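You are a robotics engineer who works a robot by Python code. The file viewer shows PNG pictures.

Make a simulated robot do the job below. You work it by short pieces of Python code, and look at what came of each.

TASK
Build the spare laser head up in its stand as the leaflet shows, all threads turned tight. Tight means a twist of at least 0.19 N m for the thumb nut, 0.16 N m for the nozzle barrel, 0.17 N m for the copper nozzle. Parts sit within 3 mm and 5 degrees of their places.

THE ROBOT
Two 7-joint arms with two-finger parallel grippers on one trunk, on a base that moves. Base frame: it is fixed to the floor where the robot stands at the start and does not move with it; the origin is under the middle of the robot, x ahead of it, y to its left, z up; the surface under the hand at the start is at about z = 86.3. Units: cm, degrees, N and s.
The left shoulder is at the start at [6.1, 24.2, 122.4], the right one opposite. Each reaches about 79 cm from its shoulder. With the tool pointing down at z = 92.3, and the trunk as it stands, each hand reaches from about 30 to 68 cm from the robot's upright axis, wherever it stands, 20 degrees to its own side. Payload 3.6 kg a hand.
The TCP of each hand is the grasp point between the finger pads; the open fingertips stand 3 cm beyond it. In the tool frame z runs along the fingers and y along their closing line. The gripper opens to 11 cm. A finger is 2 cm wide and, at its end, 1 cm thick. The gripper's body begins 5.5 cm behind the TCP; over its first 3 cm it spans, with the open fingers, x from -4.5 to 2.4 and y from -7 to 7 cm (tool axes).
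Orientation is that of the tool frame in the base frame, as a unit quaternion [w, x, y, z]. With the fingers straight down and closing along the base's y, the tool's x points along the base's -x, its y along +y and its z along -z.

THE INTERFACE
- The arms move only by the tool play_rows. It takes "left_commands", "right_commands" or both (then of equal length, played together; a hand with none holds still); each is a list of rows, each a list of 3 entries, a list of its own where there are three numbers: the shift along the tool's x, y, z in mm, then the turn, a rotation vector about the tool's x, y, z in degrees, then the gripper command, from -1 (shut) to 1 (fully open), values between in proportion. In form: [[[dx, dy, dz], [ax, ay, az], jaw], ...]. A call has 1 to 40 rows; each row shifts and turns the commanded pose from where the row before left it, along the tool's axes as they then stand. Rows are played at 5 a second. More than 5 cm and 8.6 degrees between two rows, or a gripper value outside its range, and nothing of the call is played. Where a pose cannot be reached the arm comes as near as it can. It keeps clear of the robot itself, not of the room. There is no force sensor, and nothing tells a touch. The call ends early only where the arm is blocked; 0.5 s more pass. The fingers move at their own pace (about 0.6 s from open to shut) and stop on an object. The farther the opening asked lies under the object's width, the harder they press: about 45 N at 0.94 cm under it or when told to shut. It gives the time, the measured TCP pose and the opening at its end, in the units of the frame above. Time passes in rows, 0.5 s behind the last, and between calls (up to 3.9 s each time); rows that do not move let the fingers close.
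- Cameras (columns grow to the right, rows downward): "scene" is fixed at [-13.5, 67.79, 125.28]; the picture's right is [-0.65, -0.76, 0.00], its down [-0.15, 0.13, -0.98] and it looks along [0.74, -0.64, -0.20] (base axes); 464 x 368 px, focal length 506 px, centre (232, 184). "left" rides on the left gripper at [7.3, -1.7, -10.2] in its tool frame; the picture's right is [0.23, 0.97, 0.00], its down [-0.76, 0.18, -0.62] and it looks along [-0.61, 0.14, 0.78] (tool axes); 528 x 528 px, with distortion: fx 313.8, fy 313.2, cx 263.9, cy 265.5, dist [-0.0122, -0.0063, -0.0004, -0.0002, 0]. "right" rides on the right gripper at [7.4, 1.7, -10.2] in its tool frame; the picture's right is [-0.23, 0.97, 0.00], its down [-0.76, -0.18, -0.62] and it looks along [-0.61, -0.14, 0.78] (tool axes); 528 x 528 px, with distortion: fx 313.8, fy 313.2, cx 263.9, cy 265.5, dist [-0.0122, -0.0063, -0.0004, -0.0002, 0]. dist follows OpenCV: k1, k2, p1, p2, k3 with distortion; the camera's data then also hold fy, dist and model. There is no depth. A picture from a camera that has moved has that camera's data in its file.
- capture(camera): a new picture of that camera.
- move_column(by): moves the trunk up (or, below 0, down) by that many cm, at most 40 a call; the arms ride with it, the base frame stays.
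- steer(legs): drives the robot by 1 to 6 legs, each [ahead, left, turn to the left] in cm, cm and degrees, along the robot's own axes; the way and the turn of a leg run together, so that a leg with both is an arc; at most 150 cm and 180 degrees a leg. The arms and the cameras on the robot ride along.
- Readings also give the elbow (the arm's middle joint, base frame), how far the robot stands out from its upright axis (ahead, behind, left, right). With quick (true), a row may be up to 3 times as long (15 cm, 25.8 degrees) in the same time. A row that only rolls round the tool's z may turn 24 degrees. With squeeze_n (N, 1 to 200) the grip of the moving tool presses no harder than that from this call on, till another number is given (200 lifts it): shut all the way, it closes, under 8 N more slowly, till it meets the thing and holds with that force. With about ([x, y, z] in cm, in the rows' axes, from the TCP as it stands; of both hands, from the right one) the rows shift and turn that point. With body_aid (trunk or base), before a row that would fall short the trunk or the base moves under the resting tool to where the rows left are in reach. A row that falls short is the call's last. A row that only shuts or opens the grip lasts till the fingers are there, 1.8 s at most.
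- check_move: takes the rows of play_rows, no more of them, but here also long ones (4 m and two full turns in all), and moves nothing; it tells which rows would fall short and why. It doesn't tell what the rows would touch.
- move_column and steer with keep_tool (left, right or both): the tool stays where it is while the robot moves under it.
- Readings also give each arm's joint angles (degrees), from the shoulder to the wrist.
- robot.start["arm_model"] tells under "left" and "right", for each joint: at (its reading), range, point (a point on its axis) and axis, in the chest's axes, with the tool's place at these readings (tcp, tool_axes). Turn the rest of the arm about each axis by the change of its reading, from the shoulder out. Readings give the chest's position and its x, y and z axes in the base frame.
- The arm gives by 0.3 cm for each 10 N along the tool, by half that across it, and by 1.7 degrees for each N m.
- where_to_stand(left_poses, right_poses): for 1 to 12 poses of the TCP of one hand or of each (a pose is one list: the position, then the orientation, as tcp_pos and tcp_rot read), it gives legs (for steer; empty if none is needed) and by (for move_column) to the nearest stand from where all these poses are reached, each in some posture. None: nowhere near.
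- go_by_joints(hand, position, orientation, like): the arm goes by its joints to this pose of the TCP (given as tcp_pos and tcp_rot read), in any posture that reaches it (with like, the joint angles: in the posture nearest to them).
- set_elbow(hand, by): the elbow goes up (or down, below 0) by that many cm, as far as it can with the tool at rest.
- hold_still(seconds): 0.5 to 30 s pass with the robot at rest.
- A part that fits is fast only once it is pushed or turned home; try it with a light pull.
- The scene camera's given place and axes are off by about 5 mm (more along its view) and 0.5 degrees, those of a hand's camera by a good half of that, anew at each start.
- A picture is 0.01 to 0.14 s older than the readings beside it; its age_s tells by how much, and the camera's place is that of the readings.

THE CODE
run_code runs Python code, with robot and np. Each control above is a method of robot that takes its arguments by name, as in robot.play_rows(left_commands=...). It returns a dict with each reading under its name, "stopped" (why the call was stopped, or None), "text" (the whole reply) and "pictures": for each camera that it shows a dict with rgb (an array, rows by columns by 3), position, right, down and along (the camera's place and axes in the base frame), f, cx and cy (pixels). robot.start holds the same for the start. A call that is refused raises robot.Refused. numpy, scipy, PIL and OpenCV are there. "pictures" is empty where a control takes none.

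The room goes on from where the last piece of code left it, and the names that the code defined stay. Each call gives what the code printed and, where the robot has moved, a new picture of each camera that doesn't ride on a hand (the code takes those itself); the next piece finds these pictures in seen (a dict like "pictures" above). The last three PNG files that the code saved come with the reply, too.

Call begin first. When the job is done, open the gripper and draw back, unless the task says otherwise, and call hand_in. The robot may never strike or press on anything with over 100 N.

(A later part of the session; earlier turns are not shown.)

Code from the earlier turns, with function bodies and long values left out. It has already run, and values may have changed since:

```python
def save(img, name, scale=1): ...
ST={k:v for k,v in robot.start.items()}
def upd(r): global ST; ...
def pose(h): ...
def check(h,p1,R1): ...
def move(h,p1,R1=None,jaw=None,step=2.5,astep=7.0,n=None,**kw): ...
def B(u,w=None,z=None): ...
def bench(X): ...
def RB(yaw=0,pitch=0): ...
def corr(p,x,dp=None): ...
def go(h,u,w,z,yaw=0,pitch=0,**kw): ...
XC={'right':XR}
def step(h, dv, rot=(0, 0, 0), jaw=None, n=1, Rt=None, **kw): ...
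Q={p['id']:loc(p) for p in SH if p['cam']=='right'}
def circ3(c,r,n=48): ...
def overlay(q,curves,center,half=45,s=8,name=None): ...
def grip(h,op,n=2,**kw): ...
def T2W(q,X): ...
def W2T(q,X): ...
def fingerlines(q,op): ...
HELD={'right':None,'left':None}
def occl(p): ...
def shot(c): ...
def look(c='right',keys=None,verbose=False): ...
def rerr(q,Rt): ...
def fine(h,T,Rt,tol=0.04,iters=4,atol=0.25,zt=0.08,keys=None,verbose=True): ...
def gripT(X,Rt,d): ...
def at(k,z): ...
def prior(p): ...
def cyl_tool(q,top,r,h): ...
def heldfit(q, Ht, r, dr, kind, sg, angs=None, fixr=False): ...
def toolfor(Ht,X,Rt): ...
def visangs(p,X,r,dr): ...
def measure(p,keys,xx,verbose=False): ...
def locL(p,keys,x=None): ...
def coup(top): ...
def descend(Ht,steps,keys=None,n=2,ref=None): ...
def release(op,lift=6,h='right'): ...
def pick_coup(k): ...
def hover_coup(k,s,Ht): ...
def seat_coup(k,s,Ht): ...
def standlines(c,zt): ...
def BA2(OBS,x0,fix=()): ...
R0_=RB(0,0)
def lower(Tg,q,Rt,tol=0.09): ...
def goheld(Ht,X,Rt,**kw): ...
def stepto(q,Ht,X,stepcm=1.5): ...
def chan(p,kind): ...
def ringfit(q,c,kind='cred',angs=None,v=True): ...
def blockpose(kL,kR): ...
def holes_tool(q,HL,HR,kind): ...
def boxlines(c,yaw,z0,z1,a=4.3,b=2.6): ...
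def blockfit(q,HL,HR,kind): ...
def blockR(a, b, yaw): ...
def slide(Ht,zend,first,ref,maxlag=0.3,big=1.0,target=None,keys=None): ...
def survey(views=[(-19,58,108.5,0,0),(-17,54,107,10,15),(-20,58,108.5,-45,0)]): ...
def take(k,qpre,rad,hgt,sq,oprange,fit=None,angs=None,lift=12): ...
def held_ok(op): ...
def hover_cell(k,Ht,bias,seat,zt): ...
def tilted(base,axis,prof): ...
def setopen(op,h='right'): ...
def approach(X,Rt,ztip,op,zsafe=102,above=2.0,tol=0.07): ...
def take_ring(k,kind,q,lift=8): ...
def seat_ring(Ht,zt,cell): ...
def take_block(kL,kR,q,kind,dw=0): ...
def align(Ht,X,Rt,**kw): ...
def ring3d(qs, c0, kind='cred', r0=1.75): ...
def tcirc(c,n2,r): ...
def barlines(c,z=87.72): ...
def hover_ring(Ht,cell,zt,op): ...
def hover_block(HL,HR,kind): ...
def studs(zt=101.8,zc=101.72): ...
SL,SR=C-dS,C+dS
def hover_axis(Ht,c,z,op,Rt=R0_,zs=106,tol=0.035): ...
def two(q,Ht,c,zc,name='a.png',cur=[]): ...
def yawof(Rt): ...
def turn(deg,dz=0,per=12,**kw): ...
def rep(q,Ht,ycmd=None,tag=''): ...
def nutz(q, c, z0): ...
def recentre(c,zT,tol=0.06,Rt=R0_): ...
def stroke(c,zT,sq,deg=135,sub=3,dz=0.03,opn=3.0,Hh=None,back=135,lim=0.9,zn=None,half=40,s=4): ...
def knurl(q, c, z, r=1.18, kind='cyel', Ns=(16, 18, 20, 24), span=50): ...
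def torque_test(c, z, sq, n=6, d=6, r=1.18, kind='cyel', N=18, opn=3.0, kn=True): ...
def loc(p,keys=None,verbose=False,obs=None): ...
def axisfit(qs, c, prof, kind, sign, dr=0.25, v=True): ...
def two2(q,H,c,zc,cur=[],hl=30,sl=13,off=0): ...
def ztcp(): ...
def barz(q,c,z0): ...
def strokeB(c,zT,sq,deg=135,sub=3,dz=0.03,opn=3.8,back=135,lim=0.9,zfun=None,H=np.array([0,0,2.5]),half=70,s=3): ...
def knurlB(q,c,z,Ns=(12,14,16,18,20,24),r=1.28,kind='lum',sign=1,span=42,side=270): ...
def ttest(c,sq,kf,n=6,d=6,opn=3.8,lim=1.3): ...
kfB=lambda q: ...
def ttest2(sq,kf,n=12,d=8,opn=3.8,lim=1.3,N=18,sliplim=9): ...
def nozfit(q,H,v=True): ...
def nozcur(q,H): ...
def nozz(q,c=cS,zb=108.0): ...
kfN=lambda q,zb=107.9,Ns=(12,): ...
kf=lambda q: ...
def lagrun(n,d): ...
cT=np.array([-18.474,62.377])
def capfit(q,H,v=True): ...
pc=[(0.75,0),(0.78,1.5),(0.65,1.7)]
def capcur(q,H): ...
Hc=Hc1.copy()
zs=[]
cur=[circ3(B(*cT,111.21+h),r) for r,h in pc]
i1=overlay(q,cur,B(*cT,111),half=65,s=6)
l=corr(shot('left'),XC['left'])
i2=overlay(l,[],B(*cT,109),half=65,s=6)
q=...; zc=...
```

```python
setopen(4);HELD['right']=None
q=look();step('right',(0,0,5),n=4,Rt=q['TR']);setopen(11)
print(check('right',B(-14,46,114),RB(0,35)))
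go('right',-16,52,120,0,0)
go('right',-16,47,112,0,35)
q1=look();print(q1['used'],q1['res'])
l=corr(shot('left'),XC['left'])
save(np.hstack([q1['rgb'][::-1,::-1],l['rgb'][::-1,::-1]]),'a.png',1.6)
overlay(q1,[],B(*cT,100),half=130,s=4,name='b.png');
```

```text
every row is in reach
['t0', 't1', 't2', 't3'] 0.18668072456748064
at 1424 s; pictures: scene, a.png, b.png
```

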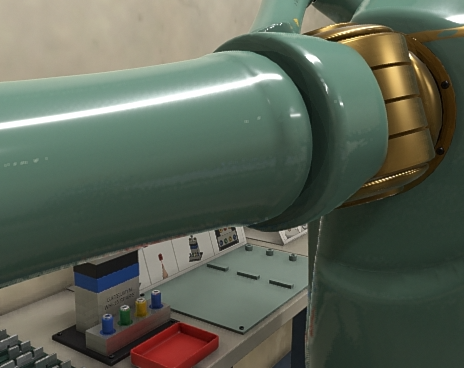

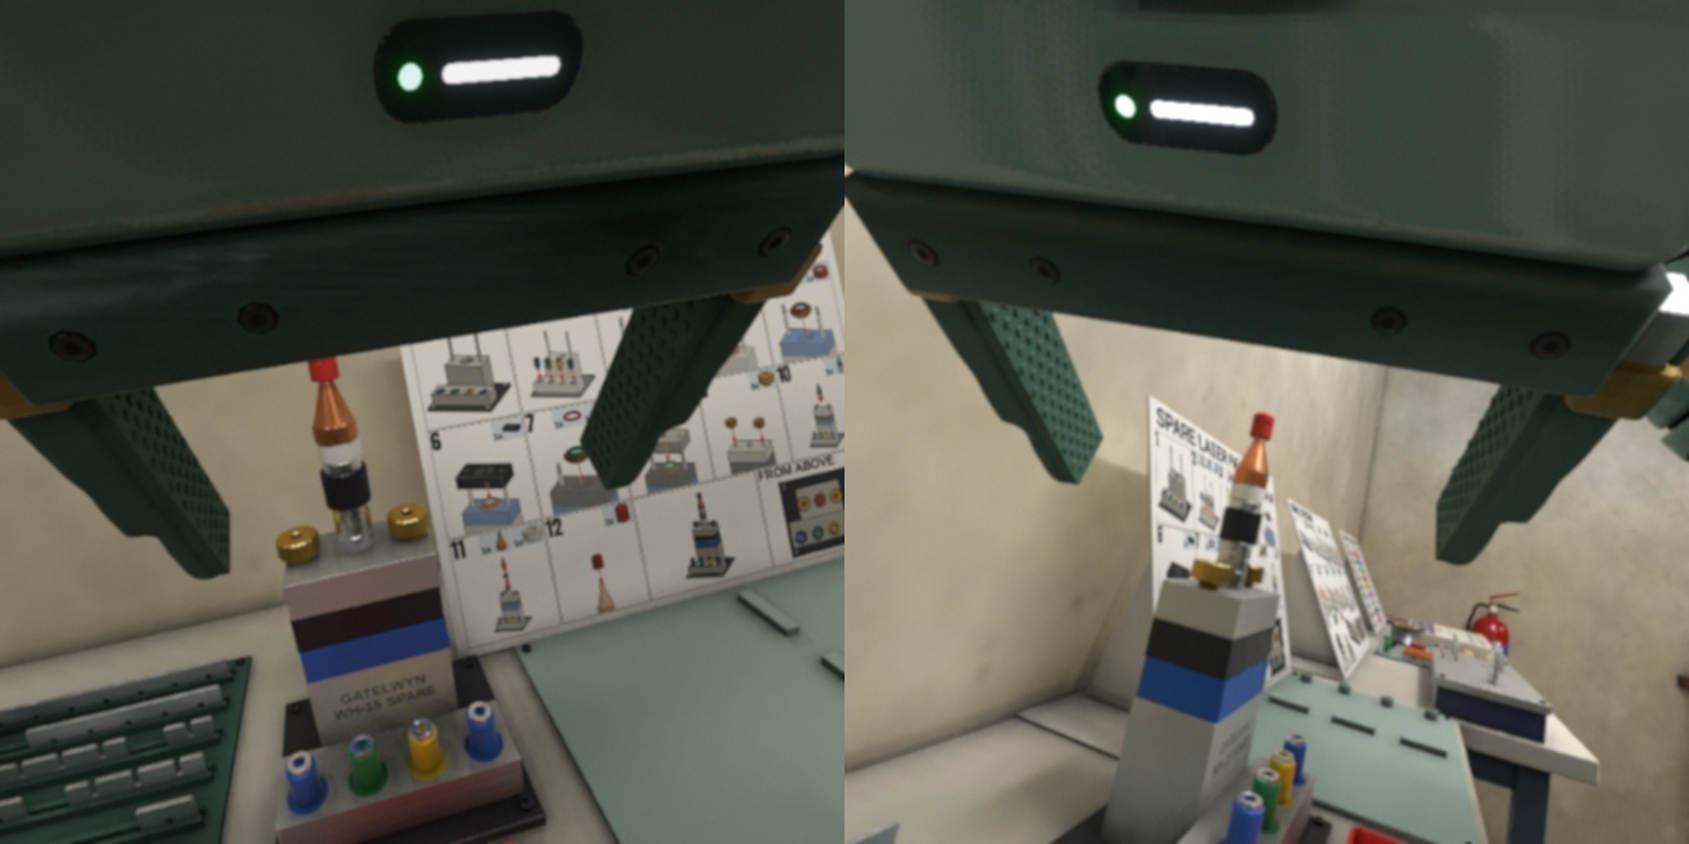

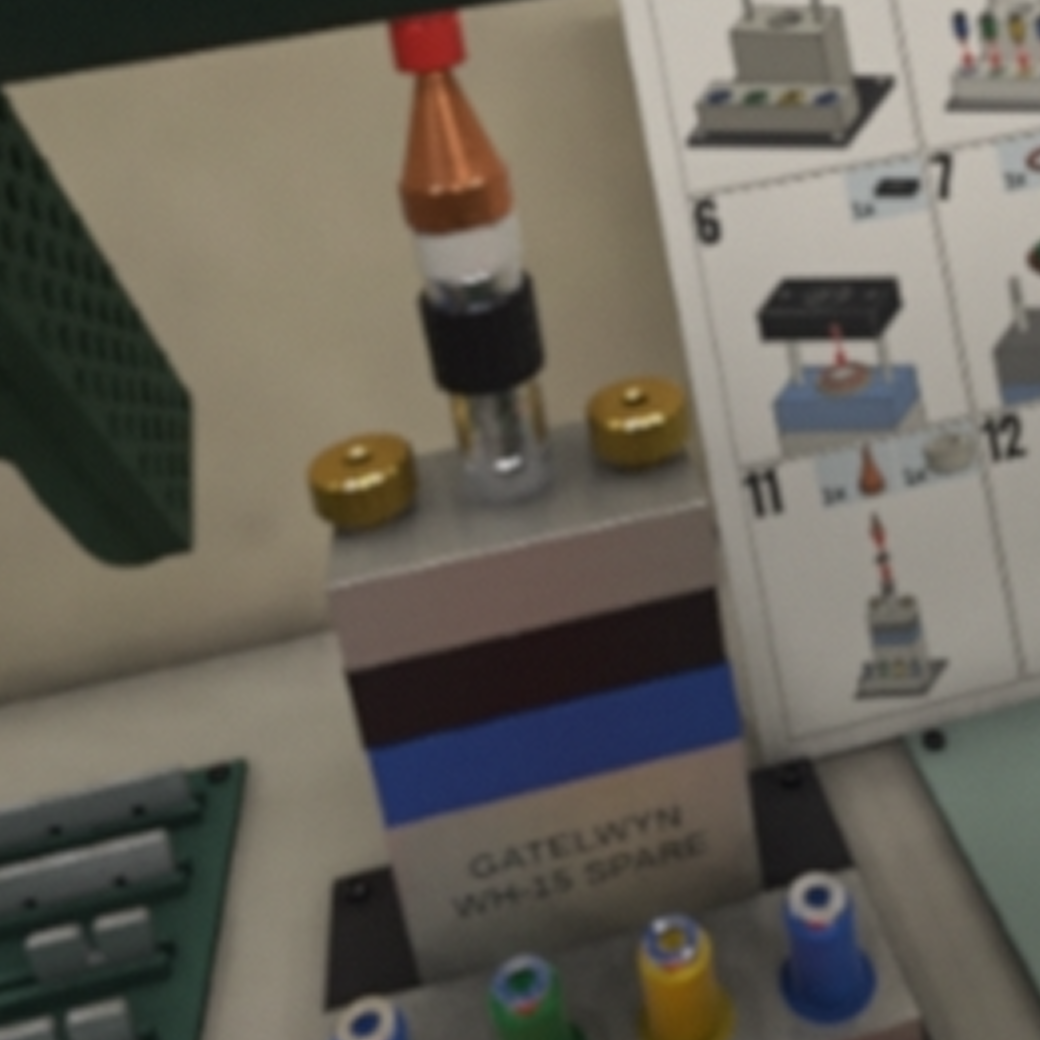

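```python
go('right',-16,52,120,0,0);go('right',-18.5,60,119,0,0)
qn=look()
ids=[i for i in sorted(Q.keys()) if abs(yawof(Q[i]['TR']))<3 and abs(bench(Q[i]['T'])[0]+18.5)<0.7 and bench(Q[i]['T'])[2]>109]
sel=[i for i in ids if i>=max(ids)-700]
import collections
seenz=set()
for i in sel:
    q=Q[i];T=bench(q['T']);k=(round(T[2]),i//25)
    if k in seenz or Q[i]['TR'].apply([0,0,1])[2]>-0.99: continue
    seenz.add(k)
    try: print(i,T.round(1),q.get('open'),knurl(q,np.array(SL[:2]),102.5,1.18,'cyel',(18,),span=35),knurl(q,np.array(SR[:2]),102.5,1.18,'cyel',(18,),span=35))
    except Exception as e: print(i,'err',e)
print('now',knurl(qn,np.array(SL[:2]),102.5,1.18,'cyel',(18,),span=35),knurl(qn,np.array(SR[:2]),102.5,1.18,'cyel',(18,),span=35))
overlay(qn,[],B(*cT,105),half=90,s=5,name='a.png');
```

```text
756 [-19.   61.  109.7] 10.99 {18: (0.014, -0.3)} {18: (0.014, -5.6)}
777 [-18.5  62.3 112.1] 2.61 {18: (0.012, -2.6)} {18: (0.016, -9.3)}
780 [-18.5  62.3 111.5] 2.61 {18: (0.01, -1.6)} {18: (0.01, -7.3)}
880 [-18.4  60.9 114. ] 7.98 {18: (0.004, -6.2)} {18: (0.011, -6.0)}
892 [-18.5  62.2 114.7] 2.27 {18: (0.001, -2.1)} {18: (0.008, -5.3)}
897 [-18.5  62.3 112. ] 2.27 {18: (0.004, 8.2)} {18: (0.006, 7.7)}
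900 [-18.5  62.4 111.8] 2.27 {18: (0.006, -2.9)} {18: (0.018, -6.6)}
903 [-18.5  62.3 111.4] 2.27 {18: (0.008, -0.8)} {18: (0.004, -9.2)}
910 [-18.5  62.3 110.3] 2.27 {18: (0.008, -2.8)} {18: (0.008, -7.7)}
916 [-18.5  62.3 114.4] 4.16 {18: (0.008, -1.0)} {18: (0.008, 7.0)}
929 [-18.2  62.5 114.8] 2.36 {18: (0.01, -2.2)} {18: (0.01, -7.4)}
934 [-18.4  62.3 112. ] 2.36 {18: (0.015, -1.4)} {18: (0.013, -9.6)}
940 [-18.4  62.4 111.4] 2.36 {18: (0.009, -3.8)} {18: (0.008, -7.7)}
952 [-18.5  62.4 111.5] 3.58 {18: (0.012, -1.5)} {18: (0.005, -8.6)}
975 [-18.5  62.4 111.2] 3.56 {18: (0.011, -2.2)} {18: (0.017, -8.9)}
1007 [-18.5  62.4 110.9] 3.64 {18: (0.011, 0.9)} {18: (0.014, -8.7)}
1025 [-18.4  62.4 111. ] 3.53 {18: (0.006, -2.1)} {18: (0.015, -8.8)}
1052 [-18.5  62.3 111. ] 3.53 {18: (0.01, -2.1)} {18: (0.006, -6.6)}
1075 [-18.4  62.4 110.9] 3.61 {18: (0.01, -1.3)} {18: (0.014, -8.7)}
1090 [-18.6  61.  117.5] 7.94 {18: (0.001, -0.3)} {18: (0.011, -2.5)}
1101 [-18.5  62.3 118.3] 1.5 {18: (0.01, -0.8)} {18: (0.006, -4.4)}
1105 [-18.4  62.3 115.7] 1.5 {18: (0.009, -1.4)} {18: (0.006, -2.8)}
1111 [-18.4  62.4 115.5] 1.5 {18: (0.011, -2.0)} {18: (0.018, -5.4)}
1120 [-18.5  62.3 114.4] 1.5 {18: (0.013, -1.7)} {18: (0.005, 0.9)}
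1126 [-18.5  62.3 114.4] 1.5 {18: (0.013, -2.1)} {18: (0.01, -8.6)}
1129 [-18.5  62.4 114.5] 1.5 {18: (0.013, -2.5)} {18: (0.005, -0.7)}
1134 [-18.4  62.3 119.5] 3.49 {18: (0.011, -1.0)} {18: (0.002, -9.5)}
1148 [-18.4  60.1 119.2] 11.0 {18: (0.005, -6.7)} {18: (0.017, -6.6)}
now {18: (0.005, -6.7)} {18: (0.017, -6.6)}
at 1427 s; pictures: scene, a.png
```

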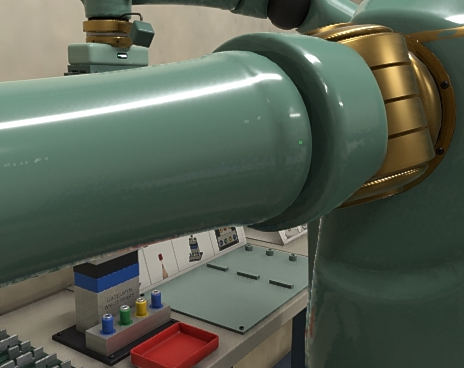

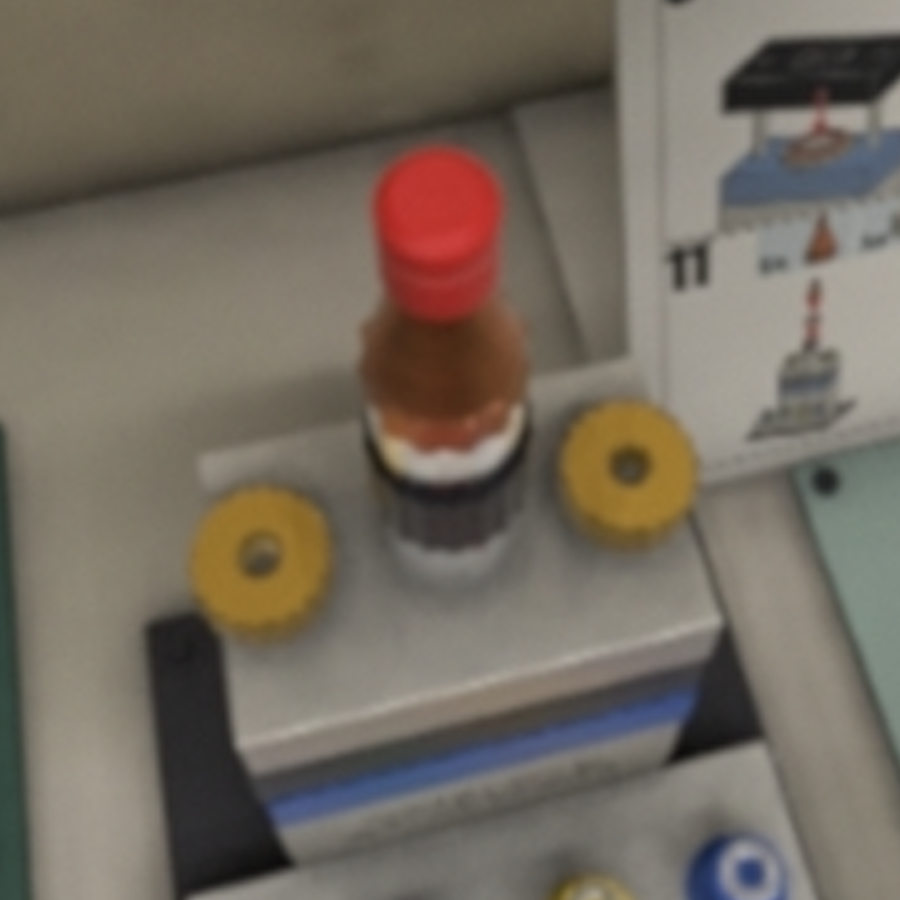

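```python
print(check('right',B(0,45,116),R0_))
go('right',-12,50,121);go('right',0,45,116)
pl,Rl=pose('left');print(bench(pl))
tgt=B(-41,49,111);print(check('left',tgt,Rl))
move('left',tgt,Rl,step=1.5)
upd(robot.hold_still(seconds=3))
print(bench(pose('left')[0]),bench(pose('right')[0]),ST['left_opening'],ST['right_opening'],ST['left_elbow'])
r=shot('right');l=shot('left')
save(np.hstack([r['rgb'][::-1,::-1],l['rgb'][::-1,::-1]]),'a.png',1.6)
```

```text
every row is in reach
[-39.139  54.921 106.76 ]
every row is in reach
off by 0.38 0.2 time_s: 1434.3
left_tcp_pos: [36.92, 51.97, 110.96]
left_tcp_rot: [0.462, 0.438, 0.717, -0.285]
left_opening: 11.02
left_joint angles: [4.8, 58.0, 15.7, 122.5, 145.3, -88.5, -23.9]
left_elbow: [2.86, 67.82, 106.3]
right_tcp_pos: [43.35, 11.71, 116.13]
right_tcp_rot: [-0.002, -0.128, 0.992, 0.001]
ri
[-40.644  49.113 110.95 ] [ -0.106  44.887 116.14 ] 11.02 11.0 [2.68, 67.97, 106.57]
at 1437 s; pictures: scene, a.png
```

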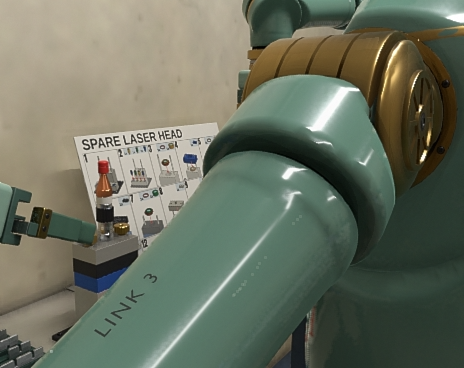

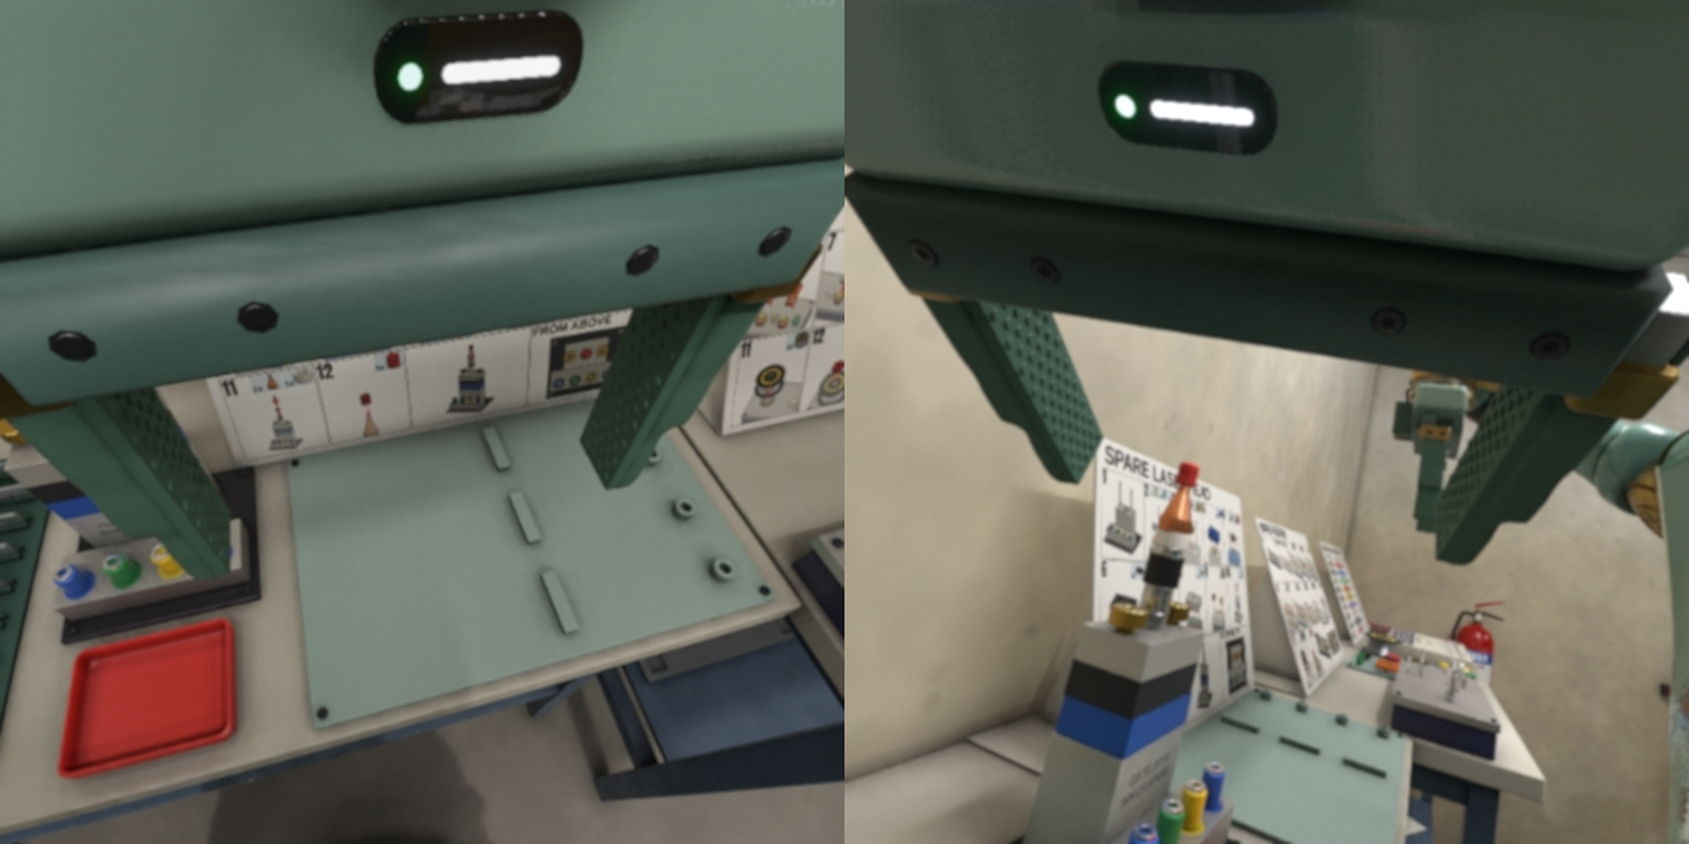

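Request:
hand_in()

```text
Handed in.
```

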